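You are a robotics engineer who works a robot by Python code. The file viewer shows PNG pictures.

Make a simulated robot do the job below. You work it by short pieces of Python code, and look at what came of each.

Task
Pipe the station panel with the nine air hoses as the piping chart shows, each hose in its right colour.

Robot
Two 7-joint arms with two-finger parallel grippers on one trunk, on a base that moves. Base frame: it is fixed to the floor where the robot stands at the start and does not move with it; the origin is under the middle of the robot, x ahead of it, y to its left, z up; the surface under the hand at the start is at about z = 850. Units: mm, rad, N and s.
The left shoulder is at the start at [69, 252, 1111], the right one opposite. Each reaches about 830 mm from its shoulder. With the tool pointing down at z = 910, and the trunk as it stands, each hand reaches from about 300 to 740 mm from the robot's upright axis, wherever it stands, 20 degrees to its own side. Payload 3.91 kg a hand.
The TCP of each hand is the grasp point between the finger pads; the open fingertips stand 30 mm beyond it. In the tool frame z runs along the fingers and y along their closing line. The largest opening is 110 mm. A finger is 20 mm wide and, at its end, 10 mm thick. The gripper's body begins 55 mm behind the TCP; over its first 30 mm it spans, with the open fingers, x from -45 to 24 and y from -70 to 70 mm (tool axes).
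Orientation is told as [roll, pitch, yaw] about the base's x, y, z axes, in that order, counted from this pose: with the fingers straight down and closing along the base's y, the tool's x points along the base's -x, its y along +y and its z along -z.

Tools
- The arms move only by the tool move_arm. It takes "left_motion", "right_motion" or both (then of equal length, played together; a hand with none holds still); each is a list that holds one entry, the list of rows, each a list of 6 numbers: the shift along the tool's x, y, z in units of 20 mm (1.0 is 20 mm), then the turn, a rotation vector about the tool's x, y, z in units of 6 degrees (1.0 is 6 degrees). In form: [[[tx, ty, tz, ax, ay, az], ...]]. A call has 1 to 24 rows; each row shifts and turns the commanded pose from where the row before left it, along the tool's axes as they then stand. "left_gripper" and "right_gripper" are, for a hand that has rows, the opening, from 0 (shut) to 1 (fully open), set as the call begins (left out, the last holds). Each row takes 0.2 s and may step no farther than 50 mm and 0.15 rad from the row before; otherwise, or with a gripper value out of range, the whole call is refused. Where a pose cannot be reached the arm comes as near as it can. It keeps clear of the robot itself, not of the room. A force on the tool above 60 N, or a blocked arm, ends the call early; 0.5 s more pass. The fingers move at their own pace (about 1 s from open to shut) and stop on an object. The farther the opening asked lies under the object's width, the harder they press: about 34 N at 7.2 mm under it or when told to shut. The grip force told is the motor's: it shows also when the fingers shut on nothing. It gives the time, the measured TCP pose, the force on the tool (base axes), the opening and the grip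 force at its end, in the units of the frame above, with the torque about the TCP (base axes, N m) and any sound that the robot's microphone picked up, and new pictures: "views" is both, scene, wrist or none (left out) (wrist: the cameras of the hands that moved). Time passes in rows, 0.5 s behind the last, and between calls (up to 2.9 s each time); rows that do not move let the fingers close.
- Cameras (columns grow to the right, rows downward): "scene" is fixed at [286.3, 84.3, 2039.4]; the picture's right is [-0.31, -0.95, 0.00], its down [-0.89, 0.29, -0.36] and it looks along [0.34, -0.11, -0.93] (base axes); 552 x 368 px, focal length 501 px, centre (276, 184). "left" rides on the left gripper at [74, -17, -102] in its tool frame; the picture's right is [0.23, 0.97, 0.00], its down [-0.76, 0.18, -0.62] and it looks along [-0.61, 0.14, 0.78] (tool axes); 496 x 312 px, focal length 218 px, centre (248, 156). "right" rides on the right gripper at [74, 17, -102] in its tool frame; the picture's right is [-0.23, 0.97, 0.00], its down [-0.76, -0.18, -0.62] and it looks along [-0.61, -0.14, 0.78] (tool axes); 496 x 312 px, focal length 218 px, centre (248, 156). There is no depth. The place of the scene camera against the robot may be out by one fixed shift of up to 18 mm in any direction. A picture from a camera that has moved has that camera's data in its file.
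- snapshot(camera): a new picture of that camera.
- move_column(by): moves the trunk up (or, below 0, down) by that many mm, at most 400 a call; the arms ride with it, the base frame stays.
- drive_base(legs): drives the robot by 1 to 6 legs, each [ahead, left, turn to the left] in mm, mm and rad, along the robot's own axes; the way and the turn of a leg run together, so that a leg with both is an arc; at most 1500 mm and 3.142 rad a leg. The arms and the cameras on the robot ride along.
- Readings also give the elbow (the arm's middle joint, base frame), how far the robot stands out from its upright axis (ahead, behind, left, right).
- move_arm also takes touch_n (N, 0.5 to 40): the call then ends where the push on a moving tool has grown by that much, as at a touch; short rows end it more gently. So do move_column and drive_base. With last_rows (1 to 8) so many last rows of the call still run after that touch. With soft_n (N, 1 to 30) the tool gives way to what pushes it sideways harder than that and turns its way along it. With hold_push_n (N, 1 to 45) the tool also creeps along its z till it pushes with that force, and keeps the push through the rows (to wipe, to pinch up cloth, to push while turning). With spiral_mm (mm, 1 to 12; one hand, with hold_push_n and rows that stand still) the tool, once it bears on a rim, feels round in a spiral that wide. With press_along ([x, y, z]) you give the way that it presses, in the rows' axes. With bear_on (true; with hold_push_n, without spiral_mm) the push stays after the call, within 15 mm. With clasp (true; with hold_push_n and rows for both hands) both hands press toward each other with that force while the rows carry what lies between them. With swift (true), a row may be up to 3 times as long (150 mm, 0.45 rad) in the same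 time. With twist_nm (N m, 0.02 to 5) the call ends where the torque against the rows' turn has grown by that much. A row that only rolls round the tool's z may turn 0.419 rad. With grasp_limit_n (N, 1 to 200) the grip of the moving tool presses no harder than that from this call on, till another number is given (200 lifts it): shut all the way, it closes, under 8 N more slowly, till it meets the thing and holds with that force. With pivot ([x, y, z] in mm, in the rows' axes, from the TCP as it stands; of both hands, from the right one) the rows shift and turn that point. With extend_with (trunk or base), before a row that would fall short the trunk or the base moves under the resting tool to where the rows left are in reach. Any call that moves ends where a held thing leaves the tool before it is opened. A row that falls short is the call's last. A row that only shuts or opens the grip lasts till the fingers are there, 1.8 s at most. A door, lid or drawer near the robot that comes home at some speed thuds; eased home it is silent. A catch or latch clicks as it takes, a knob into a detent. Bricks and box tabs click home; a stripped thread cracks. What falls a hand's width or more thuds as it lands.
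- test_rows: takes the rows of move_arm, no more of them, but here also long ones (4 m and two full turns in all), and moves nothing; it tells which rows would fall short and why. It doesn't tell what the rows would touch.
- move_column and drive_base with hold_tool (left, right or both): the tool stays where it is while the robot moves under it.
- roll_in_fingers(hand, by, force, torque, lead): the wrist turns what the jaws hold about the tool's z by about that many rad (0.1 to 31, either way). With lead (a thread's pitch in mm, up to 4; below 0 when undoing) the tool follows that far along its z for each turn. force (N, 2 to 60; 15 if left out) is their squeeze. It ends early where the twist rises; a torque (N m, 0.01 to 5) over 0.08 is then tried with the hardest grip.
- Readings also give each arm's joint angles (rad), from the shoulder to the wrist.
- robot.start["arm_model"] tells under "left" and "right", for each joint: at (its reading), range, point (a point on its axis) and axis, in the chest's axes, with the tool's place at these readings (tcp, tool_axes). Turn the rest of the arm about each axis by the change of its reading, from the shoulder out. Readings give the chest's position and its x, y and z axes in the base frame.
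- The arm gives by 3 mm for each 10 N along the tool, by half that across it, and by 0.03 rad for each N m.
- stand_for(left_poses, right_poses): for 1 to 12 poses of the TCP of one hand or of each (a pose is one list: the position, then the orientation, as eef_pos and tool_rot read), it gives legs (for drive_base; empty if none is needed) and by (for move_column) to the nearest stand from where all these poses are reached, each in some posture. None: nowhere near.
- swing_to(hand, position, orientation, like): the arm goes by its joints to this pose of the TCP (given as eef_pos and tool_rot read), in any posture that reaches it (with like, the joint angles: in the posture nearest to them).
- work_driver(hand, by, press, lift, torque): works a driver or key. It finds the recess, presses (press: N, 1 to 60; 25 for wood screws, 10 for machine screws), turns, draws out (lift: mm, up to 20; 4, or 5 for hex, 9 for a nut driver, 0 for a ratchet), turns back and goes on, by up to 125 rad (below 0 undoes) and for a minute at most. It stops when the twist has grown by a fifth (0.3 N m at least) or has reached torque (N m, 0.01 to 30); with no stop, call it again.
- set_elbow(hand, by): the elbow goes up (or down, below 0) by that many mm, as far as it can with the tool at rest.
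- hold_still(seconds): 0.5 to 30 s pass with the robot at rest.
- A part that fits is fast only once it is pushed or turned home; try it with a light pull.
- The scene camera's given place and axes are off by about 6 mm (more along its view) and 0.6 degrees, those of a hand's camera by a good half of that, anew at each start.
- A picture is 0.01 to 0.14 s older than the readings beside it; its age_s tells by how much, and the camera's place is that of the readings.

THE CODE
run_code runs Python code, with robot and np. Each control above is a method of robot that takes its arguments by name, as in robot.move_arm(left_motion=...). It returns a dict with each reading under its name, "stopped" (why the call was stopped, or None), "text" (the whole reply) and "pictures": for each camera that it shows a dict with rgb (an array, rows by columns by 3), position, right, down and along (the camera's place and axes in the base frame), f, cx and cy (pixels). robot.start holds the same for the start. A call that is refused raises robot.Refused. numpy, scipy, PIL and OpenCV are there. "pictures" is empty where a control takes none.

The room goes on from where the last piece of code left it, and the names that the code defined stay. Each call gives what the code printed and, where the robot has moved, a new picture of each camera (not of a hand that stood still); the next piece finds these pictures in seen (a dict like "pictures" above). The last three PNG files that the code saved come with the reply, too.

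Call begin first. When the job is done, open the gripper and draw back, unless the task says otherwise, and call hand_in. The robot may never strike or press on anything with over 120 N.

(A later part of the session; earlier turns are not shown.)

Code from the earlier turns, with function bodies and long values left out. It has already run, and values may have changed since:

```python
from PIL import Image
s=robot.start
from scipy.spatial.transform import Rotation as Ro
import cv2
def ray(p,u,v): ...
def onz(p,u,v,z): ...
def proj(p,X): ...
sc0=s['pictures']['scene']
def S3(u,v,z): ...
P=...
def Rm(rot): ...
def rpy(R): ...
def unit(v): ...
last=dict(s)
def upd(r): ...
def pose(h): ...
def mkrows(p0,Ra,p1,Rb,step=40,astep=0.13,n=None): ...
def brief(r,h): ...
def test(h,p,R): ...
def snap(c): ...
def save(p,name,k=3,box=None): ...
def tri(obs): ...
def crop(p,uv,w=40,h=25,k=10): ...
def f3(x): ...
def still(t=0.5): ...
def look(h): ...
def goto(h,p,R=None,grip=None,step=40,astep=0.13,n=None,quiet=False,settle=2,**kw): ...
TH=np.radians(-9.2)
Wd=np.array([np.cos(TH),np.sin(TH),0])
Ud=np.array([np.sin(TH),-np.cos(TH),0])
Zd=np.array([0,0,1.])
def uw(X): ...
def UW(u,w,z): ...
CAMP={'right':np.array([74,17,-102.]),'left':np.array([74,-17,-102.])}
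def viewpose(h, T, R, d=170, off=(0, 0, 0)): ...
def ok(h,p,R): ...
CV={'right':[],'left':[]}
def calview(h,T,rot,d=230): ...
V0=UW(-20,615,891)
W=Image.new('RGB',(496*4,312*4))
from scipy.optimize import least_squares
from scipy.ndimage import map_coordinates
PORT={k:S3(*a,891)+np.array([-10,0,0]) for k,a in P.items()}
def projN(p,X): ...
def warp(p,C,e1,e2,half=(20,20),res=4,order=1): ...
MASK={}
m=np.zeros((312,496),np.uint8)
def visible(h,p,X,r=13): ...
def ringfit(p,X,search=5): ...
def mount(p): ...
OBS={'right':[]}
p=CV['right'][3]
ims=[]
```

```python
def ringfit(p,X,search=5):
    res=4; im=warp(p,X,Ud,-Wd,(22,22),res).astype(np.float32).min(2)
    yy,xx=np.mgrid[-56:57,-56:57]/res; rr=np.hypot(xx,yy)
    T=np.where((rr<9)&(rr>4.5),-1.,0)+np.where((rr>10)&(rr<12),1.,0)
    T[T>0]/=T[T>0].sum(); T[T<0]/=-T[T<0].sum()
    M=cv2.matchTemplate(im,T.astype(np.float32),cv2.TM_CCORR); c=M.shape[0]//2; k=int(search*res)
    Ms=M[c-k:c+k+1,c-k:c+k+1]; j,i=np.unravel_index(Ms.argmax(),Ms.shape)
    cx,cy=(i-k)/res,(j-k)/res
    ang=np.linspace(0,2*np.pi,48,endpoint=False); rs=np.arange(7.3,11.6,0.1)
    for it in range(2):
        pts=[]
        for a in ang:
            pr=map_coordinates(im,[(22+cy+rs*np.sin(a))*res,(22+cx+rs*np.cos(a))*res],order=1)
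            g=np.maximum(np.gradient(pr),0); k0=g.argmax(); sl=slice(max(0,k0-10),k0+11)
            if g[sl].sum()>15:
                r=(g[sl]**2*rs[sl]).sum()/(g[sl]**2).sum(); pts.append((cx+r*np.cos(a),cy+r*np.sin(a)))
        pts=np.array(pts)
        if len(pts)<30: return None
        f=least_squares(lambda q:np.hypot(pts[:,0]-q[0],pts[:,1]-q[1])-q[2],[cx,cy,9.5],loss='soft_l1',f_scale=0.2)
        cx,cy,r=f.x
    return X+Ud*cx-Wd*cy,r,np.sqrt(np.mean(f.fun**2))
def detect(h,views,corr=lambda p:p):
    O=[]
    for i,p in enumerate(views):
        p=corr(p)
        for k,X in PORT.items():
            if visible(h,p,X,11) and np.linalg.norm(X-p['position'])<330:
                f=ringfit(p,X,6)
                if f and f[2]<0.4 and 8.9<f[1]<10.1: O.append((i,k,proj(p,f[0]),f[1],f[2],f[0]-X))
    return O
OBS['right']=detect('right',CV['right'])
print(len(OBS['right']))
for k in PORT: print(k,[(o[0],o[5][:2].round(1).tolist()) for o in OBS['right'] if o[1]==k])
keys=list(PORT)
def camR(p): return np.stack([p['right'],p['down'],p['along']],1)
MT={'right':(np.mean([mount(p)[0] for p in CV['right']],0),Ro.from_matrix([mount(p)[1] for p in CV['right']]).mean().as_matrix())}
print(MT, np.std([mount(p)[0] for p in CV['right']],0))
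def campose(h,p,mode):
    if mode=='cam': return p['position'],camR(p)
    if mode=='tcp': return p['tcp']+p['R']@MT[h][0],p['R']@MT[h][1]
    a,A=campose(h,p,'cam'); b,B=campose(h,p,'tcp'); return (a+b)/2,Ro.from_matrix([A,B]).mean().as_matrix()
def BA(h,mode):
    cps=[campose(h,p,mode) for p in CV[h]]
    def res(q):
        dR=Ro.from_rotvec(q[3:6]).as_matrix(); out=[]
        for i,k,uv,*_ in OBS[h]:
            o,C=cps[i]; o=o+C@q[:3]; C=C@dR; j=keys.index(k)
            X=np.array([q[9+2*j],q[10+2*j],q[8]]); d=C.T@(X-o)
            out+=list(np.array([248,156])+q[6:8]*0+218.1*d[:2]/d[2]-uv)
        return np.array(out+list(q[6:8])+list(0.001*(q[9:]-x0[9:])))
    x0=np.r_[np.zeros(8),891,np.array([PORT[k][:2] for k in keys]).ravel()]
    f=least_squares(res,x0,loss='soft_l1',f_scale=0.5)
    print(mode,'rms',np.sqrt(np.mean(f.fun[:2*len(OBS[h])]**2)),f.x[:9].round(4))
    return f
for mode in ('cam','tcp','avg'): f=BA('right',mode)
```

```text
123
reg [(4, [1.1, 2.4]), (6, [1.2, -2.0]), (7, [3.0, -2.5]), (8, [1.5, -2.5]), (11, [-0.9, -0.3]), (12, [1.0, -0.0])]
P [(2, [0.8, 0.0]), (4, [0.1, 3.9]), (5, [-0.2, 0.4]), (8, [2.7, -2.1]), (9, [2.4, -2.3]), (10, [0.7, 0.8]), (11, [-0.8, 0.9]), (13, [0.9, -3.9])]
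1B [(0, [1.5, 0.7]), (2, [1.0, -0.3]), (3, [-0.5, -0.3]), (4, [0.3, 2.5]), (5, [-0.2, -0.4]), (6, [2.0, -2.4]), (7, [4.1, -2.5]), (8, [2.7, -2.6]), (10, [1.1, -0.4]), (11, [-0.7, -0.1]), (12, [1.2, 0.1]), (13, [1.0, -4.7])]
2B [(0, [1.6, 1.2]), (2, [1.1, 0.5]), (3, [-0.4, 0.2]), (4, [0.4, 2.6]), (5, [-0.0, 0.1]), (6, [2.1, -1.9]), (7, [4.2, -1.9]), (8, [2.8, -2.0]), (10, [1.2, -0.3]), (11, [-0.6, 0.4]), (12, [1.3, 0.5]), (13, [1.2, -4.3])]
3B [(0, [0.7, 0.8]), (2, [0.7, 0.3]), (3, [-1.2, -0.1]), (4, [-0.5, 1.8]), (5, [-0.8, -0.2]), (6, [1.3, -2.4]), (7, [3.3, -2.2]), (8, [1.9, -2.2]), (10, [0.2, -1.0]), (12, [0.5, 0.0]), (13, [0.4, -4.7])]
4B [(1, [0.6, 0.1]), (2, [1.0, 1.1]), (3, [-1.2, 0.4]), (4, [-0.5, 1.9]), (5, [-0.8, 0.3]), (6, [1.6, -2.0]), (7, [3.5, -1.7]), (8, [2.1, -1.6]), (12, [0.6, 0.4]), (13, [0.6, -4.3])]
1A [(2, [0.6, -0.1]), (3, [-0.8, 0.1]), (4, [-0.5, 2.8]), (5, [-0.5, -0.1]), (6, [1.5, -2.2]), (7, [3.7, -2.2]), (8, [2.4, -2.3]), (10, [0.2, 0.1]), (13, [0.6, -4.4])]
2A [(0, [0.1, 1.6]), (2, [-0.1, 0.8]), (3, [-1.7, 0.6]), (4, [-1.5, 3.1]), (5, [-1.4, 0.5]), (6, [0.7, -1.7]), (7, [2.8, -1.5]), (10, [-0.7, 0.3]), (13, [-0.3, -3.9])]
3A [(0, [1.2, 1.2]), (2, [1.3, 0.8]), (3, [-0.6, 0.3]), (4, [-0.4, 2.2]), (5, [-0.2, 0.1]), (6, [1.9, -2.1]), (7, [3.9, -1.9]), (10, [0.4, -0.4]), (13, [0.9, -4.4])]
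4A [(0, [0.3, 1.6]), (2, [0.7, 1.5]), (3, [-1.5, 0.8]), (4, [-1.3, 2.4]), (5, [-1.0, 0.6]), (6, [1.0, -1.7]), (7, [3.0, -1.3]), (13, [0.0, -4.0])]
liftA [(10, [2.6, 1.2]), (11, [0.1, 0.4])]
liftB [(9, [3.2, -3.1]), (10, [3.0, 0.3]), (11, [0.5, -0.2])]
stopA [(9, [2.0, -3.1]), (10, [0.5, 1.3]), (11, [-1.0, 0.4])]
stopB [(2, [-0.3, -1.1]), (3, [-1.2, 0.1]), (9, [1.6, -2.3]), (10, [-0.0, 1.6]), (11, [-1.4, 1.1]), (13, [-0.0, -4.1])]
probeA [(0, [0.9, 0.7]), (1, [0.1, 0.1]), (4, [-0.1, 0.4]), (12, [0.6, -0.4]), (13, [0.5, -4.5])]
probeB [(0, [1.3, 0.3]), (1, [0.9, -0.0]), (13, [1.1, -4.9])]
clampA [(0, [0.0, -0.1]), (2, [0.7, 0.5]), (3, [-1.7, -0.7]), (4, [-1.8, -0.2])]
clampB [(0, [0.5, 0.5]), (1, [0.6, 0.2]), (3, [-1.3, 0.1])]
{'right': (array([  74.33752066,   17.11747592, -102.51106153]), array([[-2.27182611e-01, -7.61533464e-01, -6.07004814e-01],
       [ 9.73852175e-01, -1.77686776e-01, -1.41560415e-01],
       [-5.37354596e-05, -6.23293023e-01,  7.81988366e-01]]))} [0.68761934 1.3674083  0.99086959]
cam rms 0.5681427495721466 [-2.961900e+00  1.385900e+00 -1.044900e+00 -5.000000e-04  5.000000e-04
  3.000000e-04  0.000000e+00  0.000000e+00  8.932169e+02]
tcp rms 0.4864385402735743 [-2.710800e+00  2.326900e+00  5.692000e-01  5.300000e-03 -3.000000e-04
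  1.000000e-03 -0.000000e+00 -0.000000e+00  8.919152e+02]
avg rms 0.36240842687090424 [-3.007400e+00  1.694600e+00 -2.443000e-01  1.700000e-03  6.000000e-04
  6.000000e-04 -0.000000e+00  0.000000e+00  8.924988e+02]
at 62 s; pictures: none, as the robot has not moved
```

```python
CAL={'right':f.x[:6].copy()}
for j,k in enumerate(keys): PORT[k]=np.array([f.x[9+2*j],f.x[10+2*j],f.x[8]])
def corr(h,p):
    o,C=campose(h,p,'avg'); q=CAL[h]; o2=o+C@q[:3]; C2=C@Ro.from_rotvec(q[3:6]).as_matrix()
    Rt=C@MT[h][1].T; t=o-Rt@MT[h][0]
    d=dict(p); d.update(position=o2,right=C2[:,0],down=C2[:,1],along=C2[:,2],tcp=t,R=Rt,raw=p,h=h); return d
def toolcam(h,rgb=None):
    t,M=MT[h]; q=CAL[h]; C=M@Ro.from_rotvec(q[3:6]).as_matrix()
    return dict(position=t+M@q[:3],right=C[:,0],down=C[:,1],along=C[:,2],f=218.1,cx=248.,cy=156.,rgb=rgb)
for k in keys: print(k,PORT[k].round(1),uw(PORT[k]))
tc=toolcam('right',CV['right'][13]['rgb']); print(tc['position'])
ims=[]
for y in (55,-55):
    im=warp(tc,np.array([0,y,0.]),np.array([0,0,1.]),np.array([-1.,0,0]),(60,25),8).copy()
    for z in range(-60,61,10): cv2.line(im,((z+60)*8,0),((z+60)*8,400),(255,255,0) if z else (255,0,0),1)
    for x in (-10,0,10): cv2.line(im,(0,(25+x)*8),(960,(25+x)*8),(255,255,0),1)
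    ims.append(im)
Image.fromarray(np.vstack(ims)).save('a.png')
```

```text
reg [742.3 -47.1 892.5] [-72.2 740.3 892.5]
P [626.    8.8 892.5] [-108.8  616.6  892.5]
1B [640.3 -34.1 892.5] [-68.7 637.5 892.5]
2B [634.4 -69.6 892.5] [-32.8 637.4 892.5]
3B [ 628.6 -104.9  892.5] [  3.  637.3 892.5]
4B [ 622.6 -140.3  892.5] [ 39.  637.1 892.5]
1A [602.  -27.8 892.5] [-68.8 598.6 892.5]
2A [596.1 -63.2 892.5] [-33.  598.6 892.5]
3A [590.3 -98.5 892.5] [  2.9 598.4 892.5]
4A [ 584.4 -133.8  892.5] [ 38.7 598.3 892.5]
liftA [746.  135.9 892.5] [-253.4  714.7  892.5]
liftB [735.8  78.8 892.5] [-195.4  713.7  892.5]
stopA [636.9 153.9 892.5] [-253.7  604.1  892.5]
stopB [627.3  96.3 892.5] [-195.3  603.8  892.5]
probeA [ 683.1 -238.3  892.5] [126.  712.4 892.5]
probeB [ 673.6 -295.7  892.5] [184.2 712.2 892.5]
clampA [ 575.2 -220.1  892.5] [125.3 603.  892.5]
clampB [ 565.4 -277.9  892.5] [183.9 602.5 892.5]
[  73.87855551   13.92223443 -103.75819827]
at 62 s; pictures: a.png
```

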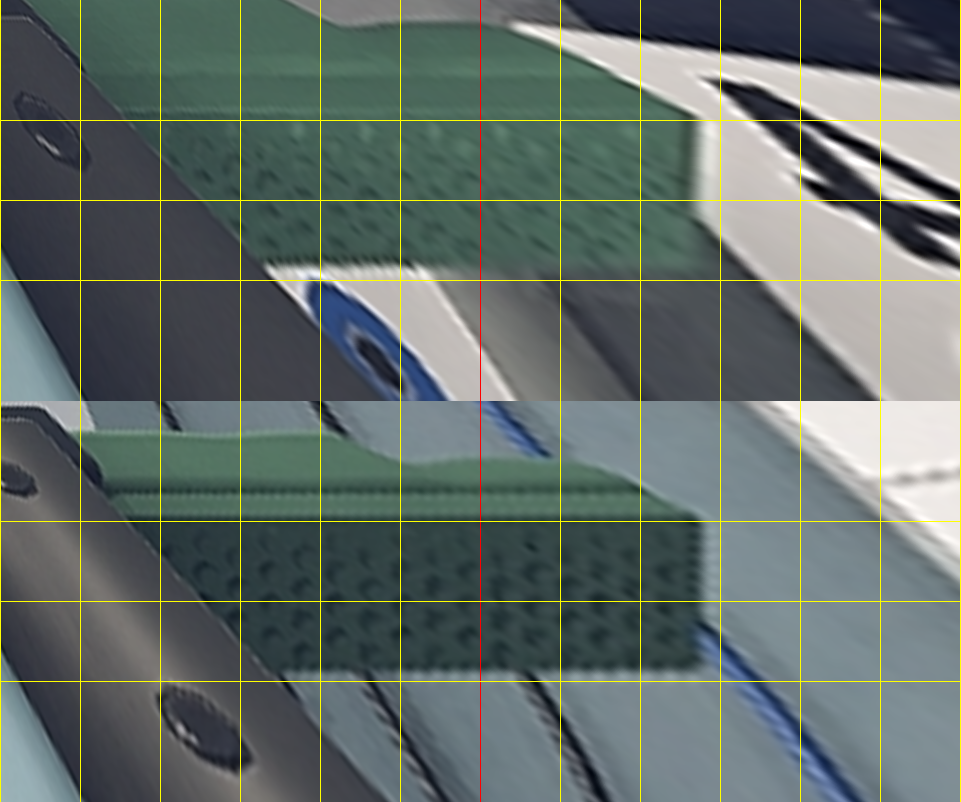

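```python
AM=s['arm_model']
def FKc(h,q,full=False):
    a=AM[h]; R=np.eye(3); t=np.zeros(3); ax=[];pt=[]
    for i in range(7):
        w=unit(a['axis'][i]); p=np.array(a['point'][i]); ax.append(R@w); pt.append(R@p+t)
        Ri=Ro.from_rotvec(w*(q[i]-a['at'][i])).as_matrix(); t=R@(p-Ri@p)+t; R=R@Ri
    pos=R@np.array(a['tcp'])+t; Rt=R@np.array(a['tool_axes']).T
    return (pos,Rt,np.array(ax),np.array(pt)) if full else (pos,Rt)
def chest(): return np.array(last['chest position']),np.array(last['chest axes']).T
c,C=chest(); pp,RR=FKc('right',last['right_joint angles']); print(c+C@pp,rpy(C@RR),last['right_eef_pos'],last['right_tool_rot'])
goto('right',UW(-20,560,1000),Rm([0,0,-1.3]),grip=0)
goto('right',UW(-108,648,945),Rm([0,0,-0.16]))
still()
r=goto('right',UW(-108,648,915),touch_n=3,settle=0); 
r=still(); brief(r,'right'); print(r['right_mean force']); p=corr('right',look('right')); print(p['tcp']); save(p,'a.png')
goto('right',UW(-108,648,960))
goto('right',UW(-100,545,960))
goto('right',UW(-240,520,960))
goto('right',UW(-240,515,900))
still()
r=goto('right',UW(-240,515,872),touch_n=3,settle=0); 
r=still(); brief(r,'right'); print(r['right_mean force']); p=corr('right',look('right')); print(p['tcp'])
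goto('right',UW(-240,515,960))
```

```text
[ 611.89907091  -82.56286362 1000.67574206] [-1.06308648e-03  1.99877366e-01 -2.60296874e+00] [612.1, -83.9, 998.6] [0.0, 0.201, -2.604]
right t=65 p [ 557.1  -69.4 1001. ] rot [ 1.000e-03  2.000e-03 -1.299e+00] F [-0.5, 0.2, -0.4] w 0.2 gf 26.6 stop: None 
right t=67 p [654.3   1.8 945.4] rot [-0.001 -0.003 -0.155] F [0.0, -0.7, 0.6] w 0.2 gf 26.6 stop: None 
right t=68 p [655.3   2.4 942.1] rot [-0.003 -0.003 -0.157] F [0.6, 0.4, 0.5] w 0.2 gf 26.1 stop: None 
right t=69 p [655.3   2.4 942.2] rot [-0.003 -0.003 -0.157] F [-0.4, 0.0, 0.5] w 0.2 gf 26.5 stop: None 
[-0.04, 0.33, 0.01]
[654.71823113   2.33047475 943.03161024]
right t=69 p [655.3   2.4 942.3] rot [-0.003 -0.003 -0.157] F [0.3, 0.2, -0.2] w 0.2 gf 26.7 stop: None 
right t=70 p [554.    8.4 958.7] rot [-0.003 -0.004 -0.157] F [-0.3, -0.4, 0.1] w 0.2 gf 26.4 stop: None 
right t=72 p [553.3 117.4 961.9] rot [-0.003 -0.003 -0.157] F [-0.4, -1.2, 0.2] w 0.2 gf 26.3 stop: None 
right t=72 p [553.9 119.4 960.1] rot [-0.003 -0.003 -0.157] F [-0.8, -1.0, 0.4] w 0.2 gf 26.2 stop: None 
right t=73 p [552.9 118.3 959.6] rot [-0.003 -0.003 -0.157] F [0.0, 0.7, -0.2] w 0.2 gf 26.6 stop: None 
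right t=73 p [552.9 118.3 959.6] rot [-0.003 -0.003 -0.157] F [-0.4, 0.3, 0.0] w 0.2 gf 26.2 stop: None 
[-0.05, -0.09, 0.34]
[552.69798221 118.44947896 959.95584872]
right t=74 p [552.9 118.2 959.6] rot [-0.003 -0.003 -0.157] F [-0.3, -0.2, -0.7] w 0.2 gf 25.8 stop: None
at 74 s; pictures: scene, right, a.png
```

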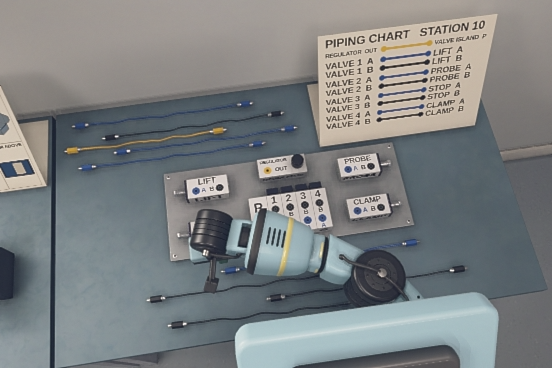

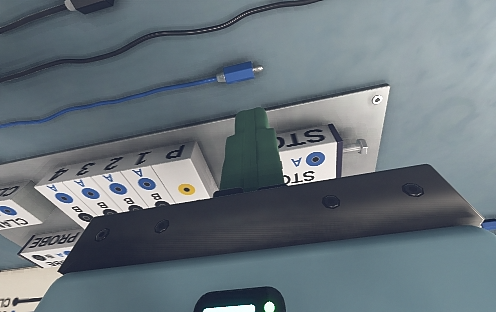

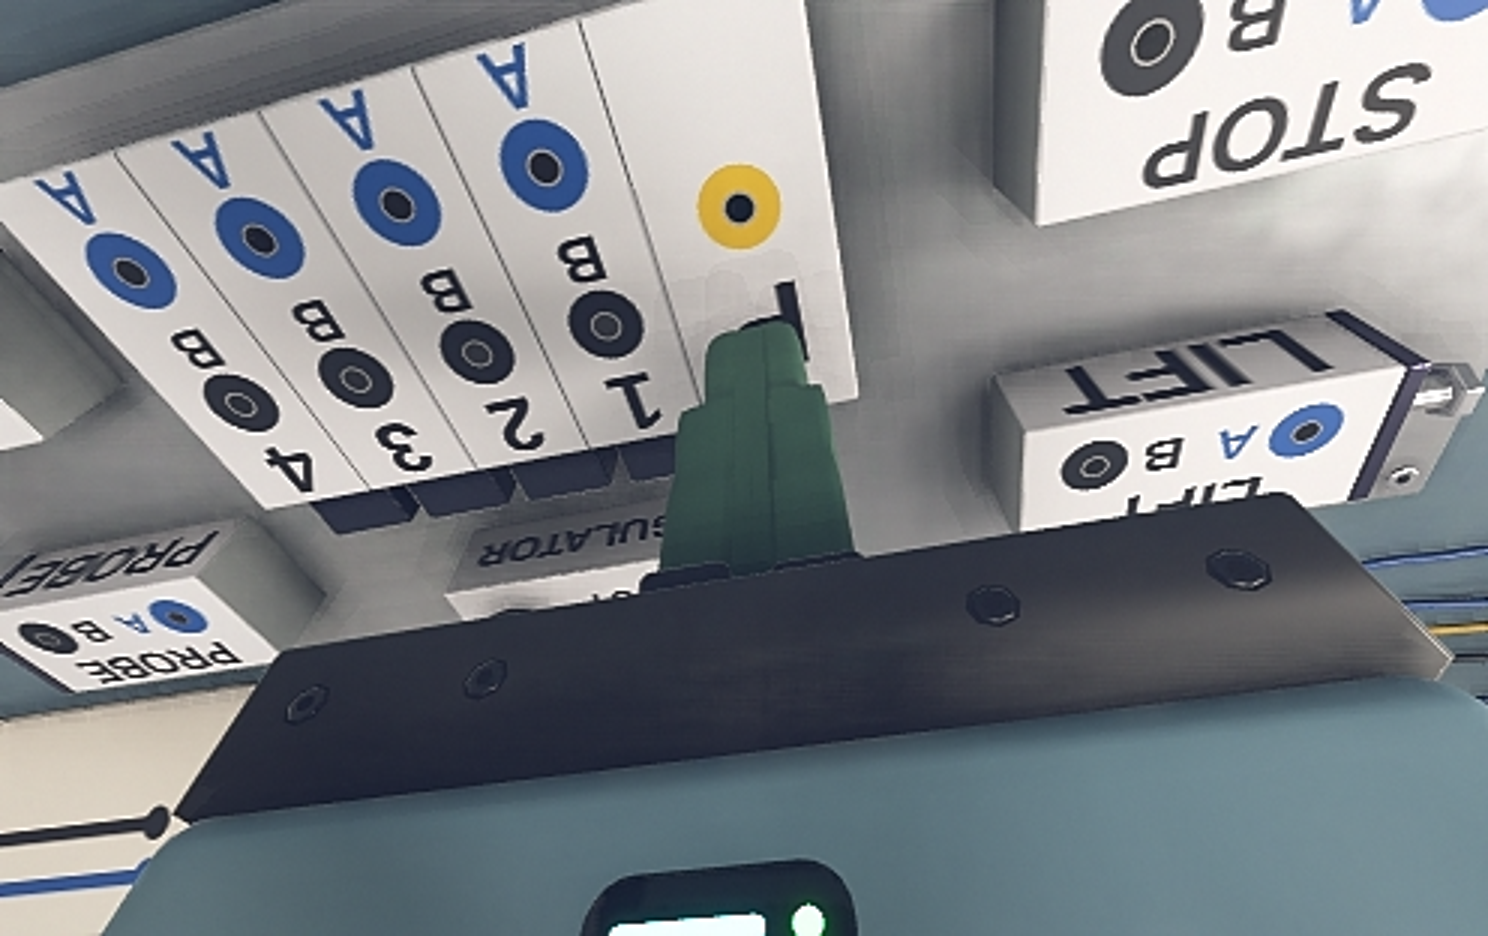

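```python
p0,Ra=pose('right')
rows=mkrows(p0,Ra,p0+[0,0,20],Ra); print(rows)
r=goto('right',p0+[0,0,20]); print(r['text'])
```

```text
[[-0.0029999955000020243, -0.002999982000032399, -0.9999910000269996, 0.0, 0.0, 0.0]]
right t=74 p [552.9 118.2 959.6] rot [-0.003 -0.003 -0.157] F [0.3, -0.4, -0.4] w 0.2 gf 26.7 stop: None 
clock: 73.8
left_eef_pos: [331.3, 421.2, 1082.0]
left_tool_rot: [-0.001, 0.001, 0.0]
left_ft_force: [-0.2, 0.8, 0.1]
left_ft_torque: [0.03, 0.0, -0.01]
left_gripper_width: 109.8
left_finger_force: 0.2
left_joint angles: [1.941, 1.527, -0.918, 2.187, 1.895, -2.002, 0.731]
left_elbow: [106.0, 581.7, 1133.8]
right_eef_pos: [552.9, 118.2, 959.6]
right_tool_rot: [-0.003, -0.003, -0.157]
right_ft_force: [0.3, -0.4, -0.4]
right_ft_torque: [0.0, 0.0, 0.02]
right_gripper_width: 0.2
right_finger_force: 26.7
right_joint angles: [2.061, -0.267, -1.447, 0.81, -1.66, 1.663, -1.911]
right_elbow: [379.1, -133.7, 1126.4]
right hand out of reach, approached as far as the arm can: row 1 (row 1: the arm would meet the robot's body; short by 19.0 mm and 0.0 rad)
right joints allow a turn about the tool's z of: [0.0, -0.698]
trunk travel left (down, up): [-387.0, 127.0]
robot x, y, heading: [1.2, 1.6, 0.004]
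stands out: [603.0, 296.0, 652.0, 320.0]
chest position: [49.1, 0.3, 1130.6]
chest axes: [[0.8822, 0.0, -0.471], [0.0, 1.0, 0.0], [0.471, 0.0, 0.8822]]
at 74 s; pictures: scene
```

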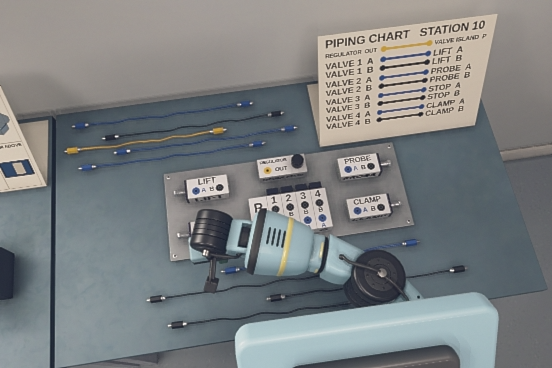

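```python
print([k for k in r.keys() if k not in s])
KNOWN=('clock','left_','right_','trunk travel','robot x','stands out','chest ','right joints allow','left joints allow')
def extra(r): return [l for l in r['text'].split('\n') if not l.startswith(KNOWN)]
def brief(r,h):
    print(h,'t=%.0f'%r['clock'],'uwz',uw(np.array(r[h+'_eef_pos'])),'rot',np.round(r[h+'_tool_rot'],3),'F',r.get(h+'_mean force',r[h+'_ft_force']),'w',r[h+'_gripper_width'],'gf',r[h+'_finger_force'],'q',np.round(r[h+'_joint angles'],2),extra(r) or '')
class Short(Exception): pass
def goto(h,p,R=None,grip=None,step=40,astep=0.13,n=None,quiet=False,settle=2,strict=True,**kw):
    p0,Ra=pose(h)
    if R is None: R=Ra
    rows=mkrows(p0,Ra,p,R,step,astep,n)+[[0.]*6]*settle
    for i in range(0,len(rows),24):
        a={h+'_motion':[rows[i:i+24]]}
        if grip is not None: a[h+'_gripper']=grip
        r=upd(robot.move_arm(**a,**kw))
        short='out of reach' in r['text']
        if r['stopped'] or short: break
    if not quiet or extra(r): brief(r,h)
    if strict and (short or (r['stopped'] and 'touch_n' not in kw)): raise Short('move fell short or stopped')
    return r
goto('right',UW(150,540,975))
goto('right',UW(155,625,945)); still()
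r=goto('right',UW(155,625,912),touch_n=3,settle=0); 
r=still(); brief(r,'right'); p=corr('right',look('right')); print(p['tcp'])
goto('right',UW(155,625,960))
goto('right',UW(300,560,960))
goto('right',UW(300,560,900)); still()
r=goto('right',UW(300,560,872),touch_n=3,settle=0); 
r=still(); brief(r,'right'); p=corr('right',look('right')); print(p['tcp'])
goto('right',UW(300,560,980))
```

```text
['right hand out of reach, approached as far as the arm can', "right joints allow a turn about the tool's z of"]
right t=76 uwz [150.9 542.9 976.7] rot [-0.001 -0.003 -0.155] F [-0.41, -0.47, -0.25] w 0.2 gf 26.7 q [ 2.    0.8  -1.35  1.79 -1.58  1.75 -2.  ] 
right t=77 uwz [154.1 622.6 943.5] rot [-0.003 -0.003 -0.155] F [1.1, -0.21, 0.08] w 0.2 gf 27.2 q [ 1.98  0.68 -1.4   1.43 -1.66  1.68 -2.24] 
right t=80 uwz [156.  622.9 921.3] rot [-0.003 -0.003 -0.155] F [0.0, 0.0, 0.3] w 0.2 gf 26.7 q [ 1.94  0.68 -1.41  1.43 -1.68  1.64 -2.24] ["stopped in row 1 (right hand): the force on the tool changed by as much as was asked; the commanded pose now lies on the row's line, as far along as the tool got"]
right t=80 uwz [156.  622.9 921.3] rot [-0.003 -0.003 -0.155] F [-0.47, 0.02, 0.3] w 0.2 gf 26.2 q [ 1.94  0.68 -1.41  1.43 -1.68  1.64 -2.24] 
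[ 589.36872723 -253.17215324  921.38378763]
right t=81 uwz [153.1 625.7 960.9] rot [-0.003 -0.003 -0.157] F [-0.08, -0.08, 0.2] w 0.2 gf 26.3 q [ 2.    0.66 -1.39  1.41 -1.65  1.71 -2.25] 
right t=83 uwz [302.3 560.3 961.8] rot [-0.001 -0.003 -0.157] F [-0.02, -0.27, -0.29] w 0.2 gf 26.6 q [ 1.94  1.12 -1.33  1.74 -1.6   1.71 -2.37] 
right t=84 uwz [302.2 557.9 898.1] rot [-0.003 -0.003 -0.157] F [0.3, 0.12, -0.39] w 0.2 gf 26.4 q [ 1.87  1.12 -1.41  1.74 -1.66  1.57 -2.37] 
right t=86 uwz [298.3 560.3 879.6] rot [-0.003 -0.003 -0.155] F [-0.3, 0.3, -0.2] w 0.2 gf 26.2 q [ 1.83  1.11 -1.42  1.74 -1.68  1.53 -2.37] ["stopped in row 1 (right hand): the force on the tool changed by as much as was asked; the commanded pose now lies on the row's line, as far along as the tool got"]
right t=86 uwz [298.4 560.3 879.6] rot [-0.003 -0.003 -0.157] F [-0.26, 0.23, 0.34] w 0.2 gf 26.3 q [ 1.83  1.11 -1.42  1.74 -1.68  1.53 -2.37] 
[ 504.84914866 -383.8960495   879.27704598]
right t=87 uwz [301.4 560.4 981.6] rot [-0.001 -0.004 -0.157] F [0.17, 0.34, 0.38] w 0.2 gf 26.7 q [ 1.98  1.11 -1.32  1.73 -1.58  1.76 -2.37]
at 87 s; pictures: scene, right
```

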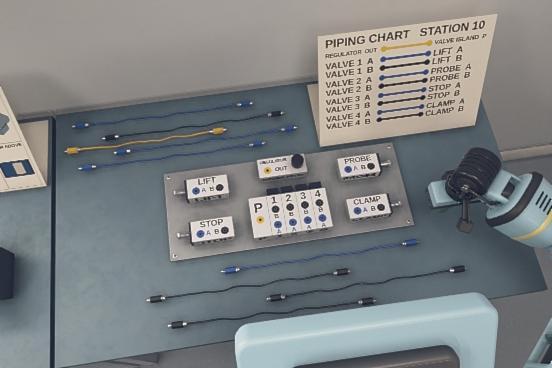

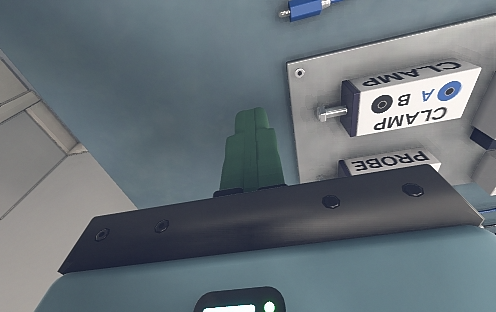

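```python
def log(h,n=5):
    for i in range(n):
        r=still(0.5); c,C=chest(); pp,RR=FKc(h,last[h+'_joint angles']); p=look(h); o,Cc=campose(h,p,'cam'); Rt=Cc@MT[h][1].T
        print(r['clock'],uw(pose(h)[0]),'cam',uw(o-Rt@MT[h][0]),'fk',uw(c+C@pp),last[h+'_tool_rot'],last['chest position'])
log('right',2)
r=upd(robot.move_arm(right_motion=[[[0,2.5*0.8,0,0,0,0]]*2])); brief(r,'right'); log('right')
r=upd(robot.move_arm(right_motion=[[[0,0,0.5,0,0,0]]*2])); brief(r,'right'); log('right',3)
r=upd(robot.move_arm(right_motion=[[[0,0,0.1,0,0,0]]*1])); brief(r,'right'); log('right',2)
r=upd(robot.move_arm(right_motion=[[[0,0.05,0,0,0,0]]*1])); brief(r,'right'); log('right',2)
r=upd(robot.move_arm(right_motion=[[[0,0.05,0,0,0,0]]*1])); brief(r,'right'); log('right',2)
```

```text
87.8 [301.2 560.4 981.3] cam [301.  560.1 981.6] fk [300.7 560.5 982.7] [-0.003, -0.003, -0.157] [49.3, 0.5, 1131.9]
88.3 [301.2 560.4 981.2] cam [301.  560.1 981.5] fk [300.6 560.9 982.7] [-0.003, -0.003, -0.157] [49.3, 0.5, 1131.9]
right t=89 uwz [218.1 559.3 980.1] rot [-0.005 -0.002 -0.159] F [0.0, 0.2, -0.2] w 0.2 gf 26.3 q [ 2.    0.94 -1.34  1.76 -1.58  1.75 -2.17] 
89.7 [218.2 559.4 980.3] cam [219.6 557.8 979. ] fk [220.8 558.9 979.6] [-0.003, -0.002, -0.159] [48.9, -0.9, 1131.1]
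90.2 [218.3 559.4 980.2] cam [219.7 557.8 978.9] fk [220.7 558.9 979.7] [-0.003, -0.002, -0.159] [48.9, -0.8, 1131.1]
90.7 [218.3 559.4 980.2] cam [219.7 557.8 979. ] fk [220.7 558.9 979.7] [-0.003, -0.002, -0.159] [48.9, -0.8, 1131.1]
91.2 [218.3 559.4 980.3] cam [219.7 557.8 979. ] fk [220.7 558.9 979.7] [-0.003, -0.002, -0.159] [48.9, -0.8, 1131.1]
91.7 [218.3 559.4 980.3] cam [219.6 557.8 979. ] fk [220.7 558.9 979.7] [-0.003, -0.002, -0.159] [48.9, -0.8, 1131.1]
right t=93 uwz [219.4 559.  960.4] rot [-0.003 -0.002 -0.159] F [-0.5, -0.4, -0.3] w 0.2 gf 26.5 q [ 1.96  0.95 -1.36  1.76 -1.61  1.72 -2.17] 
93.1 [219.1 558.9 960.6] cam [218.3 558.8 960. ] fk [219.4 559.2 960.2] [-0.003, -0.002, -0.159] [48.9, -0.8, 1131.1]
93.6 [219.  559.  960.6] cam [218.2 558.8 960.1] fk [219.4 559.2 960.2] [-0.003, -0.002, -0.159] [48.9, -0.8, 1131.1]
94.1 [219.  559.  960.6] cam [218.2 558.8 960.1] fk [219.4 559.2 960.2] [-0.003, -0.002, -0.159] [48.9, -0.8, 1131.1]
right t=94 uwz [219.4 559.9 958.3] rot [-0.003 -0.002 -0.159] F [0.6, -0.8, 1.6] w 0.2 gf 26.7 q [ 1.96  0.94 -1.36  1.76 -1.61  1.71 -2.17] 
95.0 [219.5 559.9 958.3] cam [217.7 559.  958.4] fk [219.4 559.2 957.7] [-0.003, -0.002, -0.159] [48.9, -0.8, 1131.1]
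95.5 [219.5 559.9 958.3] cam [217.7 559.  958.4] fk [219.4 559.2 957.7] [-0.003, -0.002, -0.159] [48.9, -0.8, 1131.1]
right t=96 uwz [218.1 560.2 958. ] rot [-0.003 -0.002 -0.157] F [0.4, -1.0, -0.7] w 0.2 gf 26.0 q [ 1.96  0.94 -1.36  1.76 -1.61  1.71 -2.18] 
96.5 [218.1 560.3 958.1] cam [218.3 558.6 957.9] fk [218.9 560.2 957.7] [-0.003, -0.002, -0.159] [48.9, -0.8, 1131.1]
97.0 [218.2 560.2 958.1] cam [218.4 558.6 957.9] fk [218.9 560.2 957.7] [-0.003, -0.002, -0.159] [48.9, -0.8, 1131.1]
right t=98 uwz [217.  559.7 956.7] rot [-0.003 -0.002 -0.159] F [-1.0, 0.0, 0.8] w 0.2 gf 26.4 q [ 1.96  0.94 -1.36  1.76 -1.61  1.71 -2.17] 
98.0 [217.  559.7 956.6] cam [216.1 559.5 957.1] fk [218.1 560.3 956.5] [-0.003, -0.002, -0.159] [48.9, -0.8, 1131.1]
98.5 [217.  559.7 956.6] cam [216.1 559.5 957.1] fk [218.1 560.3 956.5] [-0.003, -0.002, -0.159] [48.9, -0.8, 1131.1]
at 99 s; pictures: scene, right
```

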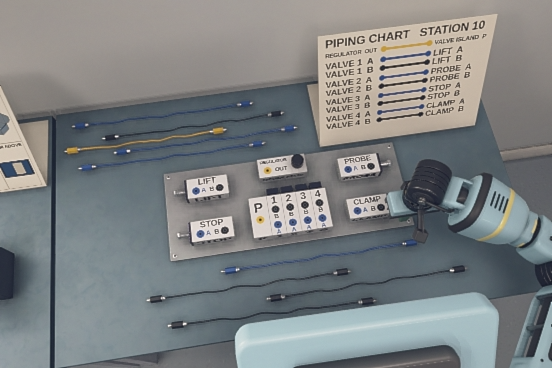

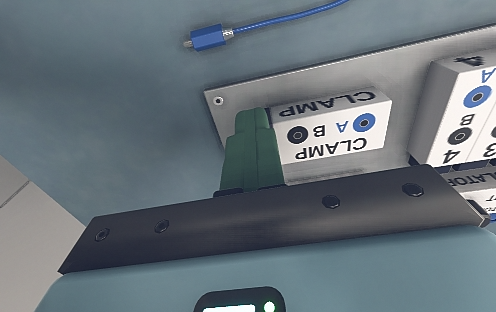

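```python
def base():
    x,y,th=last['robot x, y, heading']; return np.array([x,y,0.]),th
def stand(u,w,th=TH,**kw):
    b,t0=base(); legs=[]
    if abs(th-t0)>0.015: legs.append([0,0,float(th-t0)]); t1=th
    else: t1=t0
    d=UW(u,w,0)-b
    if np.linalg.norm(d)>3: legs.append([float(d[0]*np.cos(t1)+d[1]*np.sin(t1)),float(-d[0]*np.sin(t1)+d[1]*np.cos(t1)),0.])
    if legs:
        r=upd(robot.drive_base(legs=legs,**kw)); b,t=base(); print('base',uw(b),round(t-TH,3),extra(r) or '')
        if r['stopped']: raise Short('drive stopped')
def RP(yaw=0,pitch=0,roll=0): return Rm([roll,pitch,yaw+TH])
goto('right',UW(330,430,1060),RP(),grip=1)
goto('left',UW(-380,400,1060),RP())
stand(-37,70)
print(last['text'])
```

```text
right t=100 uwz [ 330.   428.  1060.8] rot [-0.002 -0.004 -0.157] F [-0.69, -0.25, 0.22] w 110.2 gf 0.0 q [ 2.08  1.4  -1.15  2.15 -1.32  1.93 -2.2 ] 
left t=102 uwz [-377.7  401.6 1058.9] rot [ 0.    -0.002 -0.159] F [0.77, -0.42, -0.06] w 109.8 gf 0.1 q [ 2.14  1.03 -1.29  1.93  1.74 -1.88  0.77] 
base [-35.6  67.3   0. ] -0.007 
clock: 104.1
left_eef_pos: [574.5, 254.5, 1059.2]
left_tool_rot: [-0.001, -0.003, -0.322]
left_ft_force: [0.4, -0.6, -0.1]
left_ft_torque: [-0.03, -0.01, 0.0]
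left_gripper_width: 109.8
left_finger_force: 0.0
left_joint angles: [2.143, 1.037, -1.286, 1.934, 1.744, -1.885, 0.771]
left_elbow: [413.0, 498.5, 1151.1]
right_eef_pos: [374.7, -424.4, 1061.0]
right_tool_rot: [-0.003, -0.001, -0.321]
right_ft_force: [0.0, 0.4, 0.9]
right_ft_torque: [0.04, 0.04, 0.03]
right_gripper_width: 110.2
right_finger_force: 0.1
right_joint angles: [2.077, 1.405, -1.162, 2.149, -1.326, 1.923, -2.196]
right_elbow: [127.0, -570.1, 1139.7]
trunk travel left (down, up): [-388.0, 126.0]
robot x, y, heading: [72.1, 24.4, -0.168]
stands out: [509.0, 295.0, 598.0, 646.0]
chest position: [122.2, 15.6, 1133.6]
chest axes: [[0.872, -0.1433, -0.4681], [0.1618, 0.9868, -0.0005], [0.462, -0.0753, 0.8837]]
at 104 s; pictures: scene, right, left
```

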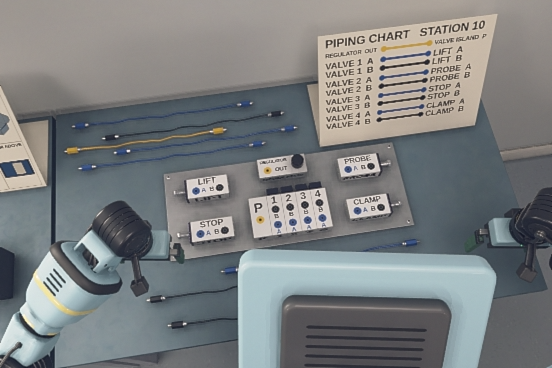

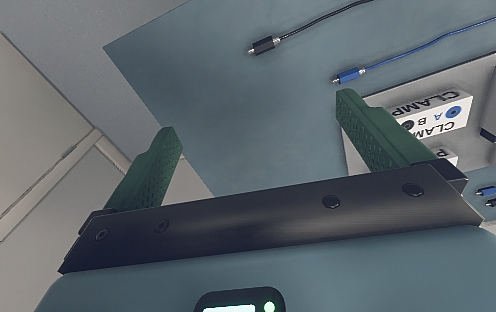

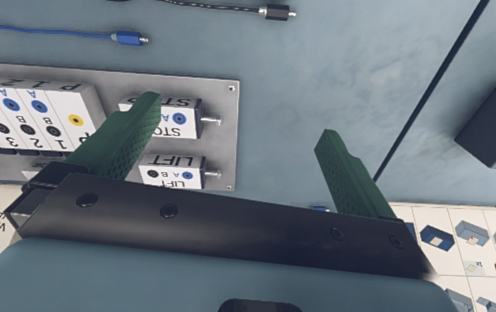

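```python
def look(h):
    r=robot.snapshot(camera=h); p=r['pictures'][h]
    if h!='scene':
        p['tcp'],p['R']=pose(h); c,C=chest(); pp,RR=FKc(h,last[h+'_joint angles']); p['fk']=c+C@pp; p['fkR']=C@RR
    return p
def calview(h,T,rot,d=230):
    R=RP(rot[2],rot[1],rot[0]); p=viewpose(h,T,R,d)
    if p[2]<985: p=viewpose(h,T,R,d+ (985-p[2])*1.4)
    if p[2]<980: p[2]=980
    if not ok(h,p,R): print('no',p.round(),rot); return
    goto(h,p,R,quiet=True); still()
    CV[h].append(look(h)); print('ok',p.round(),rot)
V0=UW(-70,615,891)
for T,rot in [(UW(-220,610,891),[0,0,0]),(UW(-220,700,891),[0,0,0]),(UW(-200,660,891),[0,-0.5,0]),(V0,[0,-0.6,-0.2]),(V0,[0,0,0]),(V0,[-0.35,-0.2,-0.4]),(V0,[0,0,-0.7]),(V0,[0.3,0,0.5]),(V0,[0,0.2,1.2]),(V0,[0,0.5,1.7]),(UW(-50,680,891),[0,0.4,1.6]),(UW(-220,660,891),[0,0.4,1.6]),(UW(20,620,891),[0,0,1.5]),(UW(-60,720,891),[0,-0.5,-0.2]),(V0,[0,0.2,2.5])]:
    calview('left',T,rot)
MT['left']=(np.mean([mount(p)[0] for p in CV['left']],0),Ro.from_matrix([mount(p)[1] for p in CV['left']]).mean().as_matrix())
print(MT['left'])
OBS['left']=detect('left',CV['left']); print(len(OBS['left']))
fl=BA('left','avg')
for j,k in enumerate(keys): print(k,(np.array([fl.x[9+2*j],fl.x[10+2*j],fl.x[8]])-PORT[k]).round(1),sum(o[1]==k for o in OBS['left']))
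goto('left',UW(-380,450,1060),RP())
```

```text
ok [617. 116. 998.] [0, 0, 0]
ok [706. 101. 998.] [0, 0, 0]
ok [604.  96. 983.] [0, -0.5, 0]
ok [524.  -4. 980.] [0, -0.6, -0.2]
ok [598. -33. 998.] [0, 0, 0]
ok [601.  17. 988.] [-0.35, -0.2, -0.4]
ok [600. -19. 998.] [0, 0, -0.7]
ok [612. -72. 991.] [0.3, 0, 0.5]
ok [625. -31. 999.] [0, 0.2, 1.2]
ok [626.   4. 994.] [0, 0.5, 1.7]
ok [689. -37. 997.] [0, 0.4, 1.6]
ok [697. 134. 997.] [0, 0.4, 1.6]
ok [ 611. -140.  998.] [0, 0, 1.5]
ok [643. -36. 983.] [0, -0.5, -0.2]
no [622. -23. 999.] [0, 0.2, 2.5]
(array([  73.45078196,  -16.67763164, -101.52110875]), array([[ 2.27375115e-01, -7.61683049e-01, -6.06744996e-01],
       [ 9.73807248e-01,  1.77838868e-01,  1.41678439e-01],
       [-1.12215759e-05, -6.23066827e-01,  7.82168607e-01]]))
110
avg rms 0.3815444909439333 [ 2.231900e+00 -1.287700e+00 -1.341300e+00 -6.500000e-03  2.500000e-03
 -5.000000e-04  0.000000e+00 -0.000000e+00  8.919993e+02]
reg [ 1.   1.1 -0.5] 5
P [ 0.9  0.6 -0.5] 9
1B [ 0.8  0.9 -0.5] 11
2B [ 0.8  0.9 -0.5] 11
3B [ 0.8  1.  -0.5] 10
4B [ 0.9  1.1 -0.5] 6
1A [ 0.7  0.6 -0.5] 10
2A [ 0.7  0.7 -0.5] 10
3A [ 0.7  0.7 -0.5] 8
4A [ 0.6  0.7 -0.5] 4
liftA [ 0.2  1.2 -0.5] 6
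liftB [ 0.9  1.3 -0.5] 5
stopA [ 0.8  0.8 -0.5] 5
stopB [ 1.1  1.2 -0.5] 7
probeA [ 1.7  0.3 -0.5] 2
probeB [ 0.   0.  -0.5] 0
clampA [ 1.  -0.5 -0.5] 1
clampB [ 0.   0.  -0.5] 0
left t=138 uwz [-378.8  449.3 1060.1] rot [-0.002  0.    -0.161] F [-0.46, 0.64, 0.02] w 109.8 gf 0.0 q [ 2.6   1.29 -1.69  2.17  1.91 -1.8   0.92]
at 138 s; pictures: scene, left
```

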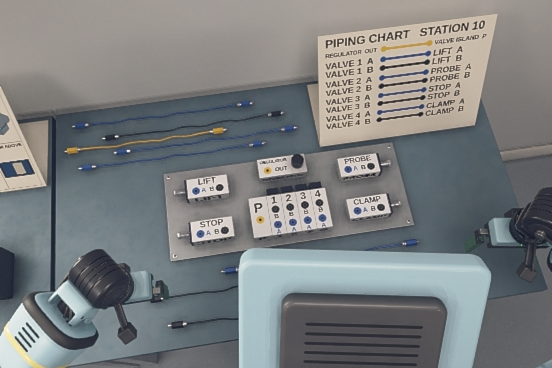

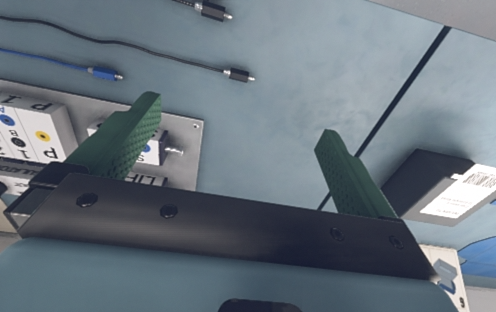

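```python
views=[(h,p) for h in ('right','left') for p in CV[h]]
off={'right':0,'left':len(CV['right'])}
cps=[campose(h,p,'avg') for h,p in views]; nv=len(views)
ob=[(off[h]+o[0],keys.index(o[1]),o[2],h) for h in OBS for o in OBS[h]]
vi=np.array([o[0] for o in ob]); pj=np.array([o[1] for o in ob]); uvo=np.array([o[2] for o in ob])
hi=np.array([0 if h=='right' else 1 for h,p in views]); O=np.array([c[0] for c in cps]); Cs=np.array([c[1] for c in cps])
def resJ(q):
    m=q[:12].reshape(2,6); XY=q[12:48].reshape(18,2); d=q[48:].reshape(nv,6)
    o=O+np.einsum('nij,nj->ni',Cs,m[hi,:3])+d[:,:3]
    C=Ro.from_rotvec(d[:,3:]).as_matrix()@Cs@Ro.from_rotvec(m[hi,3:]).as_matrix()
    X=np.c_[XY,np.full(18,892.)]; e=np.einsum('nji,nj->ni',C[vi],X[pj]-o[vi])
    r=(np.array([248,156])+218.1*e[:,:2]/e[:,2:]-uvo)/0.12
    return np.r_[r.ravel(),(d[:,:3]/0.5).ravel(),(d[:,3:]/0.0015).ravel()]
q0=np.r_[CAL['right'],fl.x[:6],np.array([PORT[k][:2] for k in keys]).ravel(),np.zeros(nv*6)]
fj=least_squares(resJ,q0,loss='soft_l1',x_scale='jac')
print(np.sqrt(np.mean(fj.fun[:2*len(ob)]**2))*0.12, fj.x[:12].round(4), fj.x[48:].reshape(nv,6).std(0))
CAL['right']=fj.x[:6].copy(); CAL['left']=fj.x[6:12].copy()
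for j,k in enumerate(keys): PORT[k]=np.r_[fj.x[12+2*j:14+2*j],892.]; print(k,uw(PORT[k]))
ims=[]
for h,pp in (('right',CV['right'][13]),('left',CV['left'][9])):
  tc=toolcam(h,pp['rgb']); print(tc['position']); col=[]
  for y in (55,-55):
    im=warp(tc,np.array([0,y,0.]),np.array([0,0,1.]),np.array([-1.,0,0]),(40,20),8).copy()
    for z in range(-40,41,10): cv2.line(im,((z+40)*8,0),((z+40)*8,320),(255,255,0) if z else (255,0,0),1)
    for x in (-10,0,10): cv2.line(im,(0,(20+x)*8),(640,(20+x)*8),(255,255,0),1)
    col.append(im)
  ims.append(np.vstack(col))
Image.fromarray(np.hstack(ims)).save('a.png')
print([ (p['fk']-corr('left',p)['tcp']).round(1).tolist() for p in CV['left']])
```

```text
0.03268251024946035 [-2.5458e+00  1.6978e+00 -4.3040e-01  2.5000e-03  5.0000e-04  9.0000e-04
  2.4304e+00 -1.3432e+00 -2.0659e+00 -6.3000e-03  1.4000e-03  9.0000e-04] [0.39059331 0.34219506 0.43048198 0.00061497 0.00052625 0.00052904]
reg [-72.9 740.9 892. ]
P [-109.4  617.1  892. ]
1B [-69.3 637.8 892. ]
2B [-33.3 637.7 892. ]
3B [  2.6 637.5 892. ]
4B [ 38.6 637.4 892. ]
1A [-69.5 598.8 892. ]
2A [-33.5 598.7 892. ]
3A [  2.4 598.6 892. ]
4A [ 38.4 598.4 892. ]
liftA [-254.2  714.6  892. ]
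liftB [-196.1  714.4  892. ]
stopA [-254.6  604.4  892. ]
stopB [-196.5  604.3  892. ]
probeA [126. 713. 892.]
probeB [183.9 712.8 892. ]
clampA [125.4 603.1 892. ]
clampB [183.4 602.9 892. ]
[  73.88422644   14.39748702 -103.90573965]
[  76.27997996  -14.84242724 -102.30008677]
[[0.3, -0.1, 0.3], [0.1, 0.7, 1.6], [-0.4, -1.1, -0.1], [-0.1, 0.6, 0.8], [-1.4, 0.2, -0.4], [0.5, -0.9, 0.1], [-0.5, -0.3, -0.3], [-0.3, -1.4, 0.7], [-0.9, 0.7, 1.3], [-0.6, -0.7, 0.2], [0.1, -1.1, -0.3], [0.3, -0.2, -0.4], [-0.0, -1.0, 1.7], [0.2, -0.1, 0.7]]
at 138 s; pictures: a.png
```

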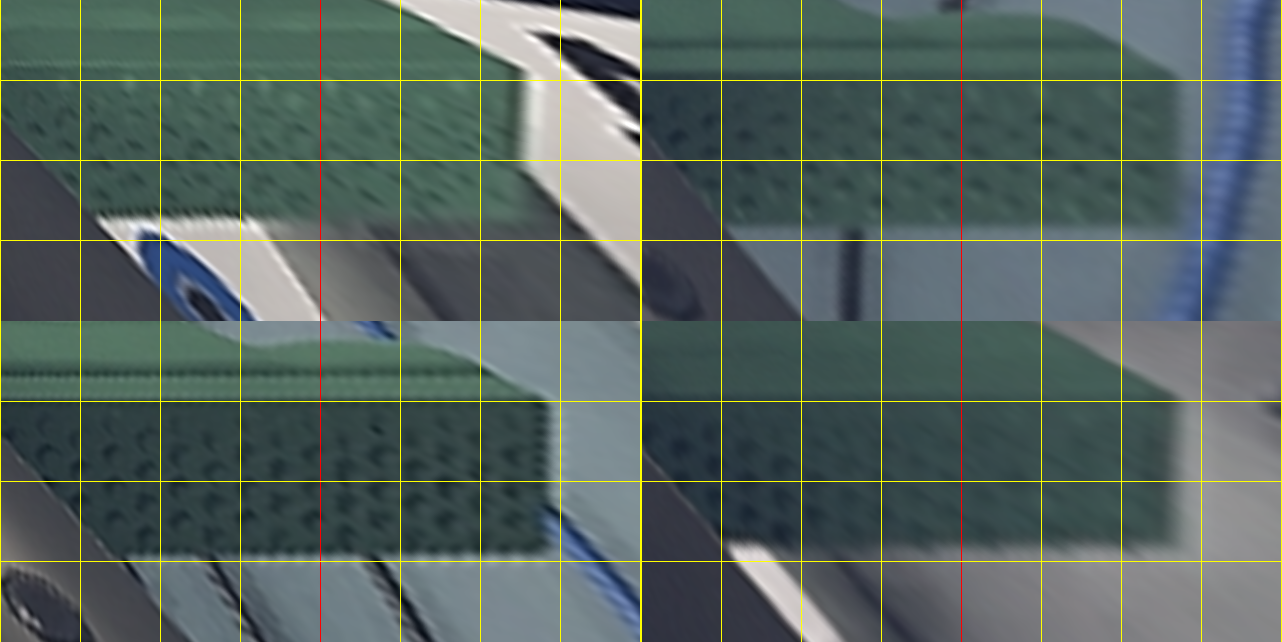

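```python
def corr(h,p):
    o1,C1=campose(h,p,'cam'); R1=C1@MT[h][1].T; t1=o1-R1@MT[h][0]
    Rt=Ro.from_matrix([R1,p['R']]).mean().as_matrix()
    t=(t1+p['tcp'])/2 if 'fk' not in p else 0.38*t1+0.38*p['tcp']+0.24*p['fk']
    return setcam(h,p,t,Rt)
def setcam(h,p,t,Rt):
    tc=toolcam(h); d=dict(p)
    d.update(position=t+Rt@tc['position'],right=Rt@tc['right'],down=Rt@tc['down'],along=Rt@tc['along'],tcp=t,R=Rt,h=h); return d
def see(h): return corr(h,look(h))
def ortho(p,u0,u1,w0,w1,z=857,res=3,grid=20,gam=0.7):
    im=warp(p,UW((u0+u1)/2,(w0+w1)/2,z),Ud,-Wd,((u1-u0)/2,(w1-w0)/2),res)
    im=(255*(im/255.)**gam).astype(np.uint8).copy()
    if grid:
        ov=im.copy()
        for u in range(int(np.ceil(u0/grid)*grid),int(u1)+1,grid):
            x=int((u-u0)*res); cv2.line(ov,(x,0),(x,im.shape[0]),(255,255,0),1)
        for w in range(int(np.ceil(w0/grid)*grid),int(w1)+1,grid):
            y=int((w1-w)*res); cv2.line(ov,(0,y),(im.shape[1],y),(255,255,0),1)
        im=cv2.addWeighted(ov,0.3,im,0.7,0)
        for u in range(int(np.ceil(u0/grid)*grid),int(u1)+1,grid): cv2.putText(im,str(u),(int((u-u0)*res)+2,12),0,0.4,(255,0,0),1)
        for w in range(int(np.ceil(w0/grid)*grid),int(w1)+1,grid): cv2.putText(im,str(w),(2,int((w1-w)*res)-2),0,0.4,(255,0,0),1)
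    return im
def sv(im,name='a.png'): Image.fromarray(im).save(name)
def IK(h,p,R,st,q0=None,tries=12,rng=np.random.default_rng(0)):
    # st=(u,w,heading) ; uses present chest pose relative to the base
    b,th=base(); c,C=chest(); Rz=Ro.from_euler('z',st[2]-th).as_matrix()
    c2=UW(st[0],st[1],0)+Rz@(c-b); C2=Rz@C
    pt=C2.T@(np.array(p)-c2); Rt=C2.T@R
    lo,hi=np.array(AM[h]['range']).T; out=[]
    for k in range(tries):
        q=np.array(q0 if (q0 is not None and k==0) else lo+(hi-lo)*(0.15+0.7*rng.random(7)),float)
        for it in range(80):
            pp,RR,ax,ps=FKc(h,q,True)
            e=np.r_[(pt-pp)/300,Ro.from_matrix(Rt@RR.T).as_rotvec()]
            J=np.r_[np.cross(ax,pp-ps).T/300,ax.T]
            Jp=J.T@np.linalg.inv(J@J.T+1e-3*np.eye(6))
            g=-((q-(lo+hi)/2)/((hi-lo)/2))**5*0.3
            dq=Jp@e+(np.eye(7)-np.linalg.pinv(J)@J)@g*(it<65); dq*=min(1,0.4/np.abs(dq).max()); q=np.clip(q+dq,lo,hi)
        if np.linalg.norm(e)<3e-3: out.append((float(np.min(np.minimum(q-lo,hi-q))),q.round(2),uw(c2+C2@ps[3])))
    return sorted(out,key=lambda x:-x[0])
def graspR(t,n,a):
    t=unit(t); n=unit(np.array(n,float)-t*(np.array(n,float)@t))
    z=np.cos(a)*t+np.sin(a)*n; x=np.sin(a)*t-np.cos(a)*n
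    return np.stack([x,np.cross(z,x),z],1)
A35=np.radians(35)
stand(-250,170)
sc=look('scene')
T=(UW(-620,250,1000),RP(-1.3))
print(test('left',*T)['text'])
sv(ortho(sc0,-650,500,340,1020,res=1.4,grid=50))
```

```text
base [-251.6  173.2    0. ] -0.0 
left hand would fall short: row 5, 6, 7, 8, 9, 10, 11, 12 (row 5: joint 4 at its end (1 is at the shoulder); short by 19.0 mm and 0.07 rad; the last pose is in reach with the trunk moved by -200.0 mm; with extend_with the robot looks for a place from which the rows are in reach)
at 140 s; pictures: scene, right, left, a.png
```

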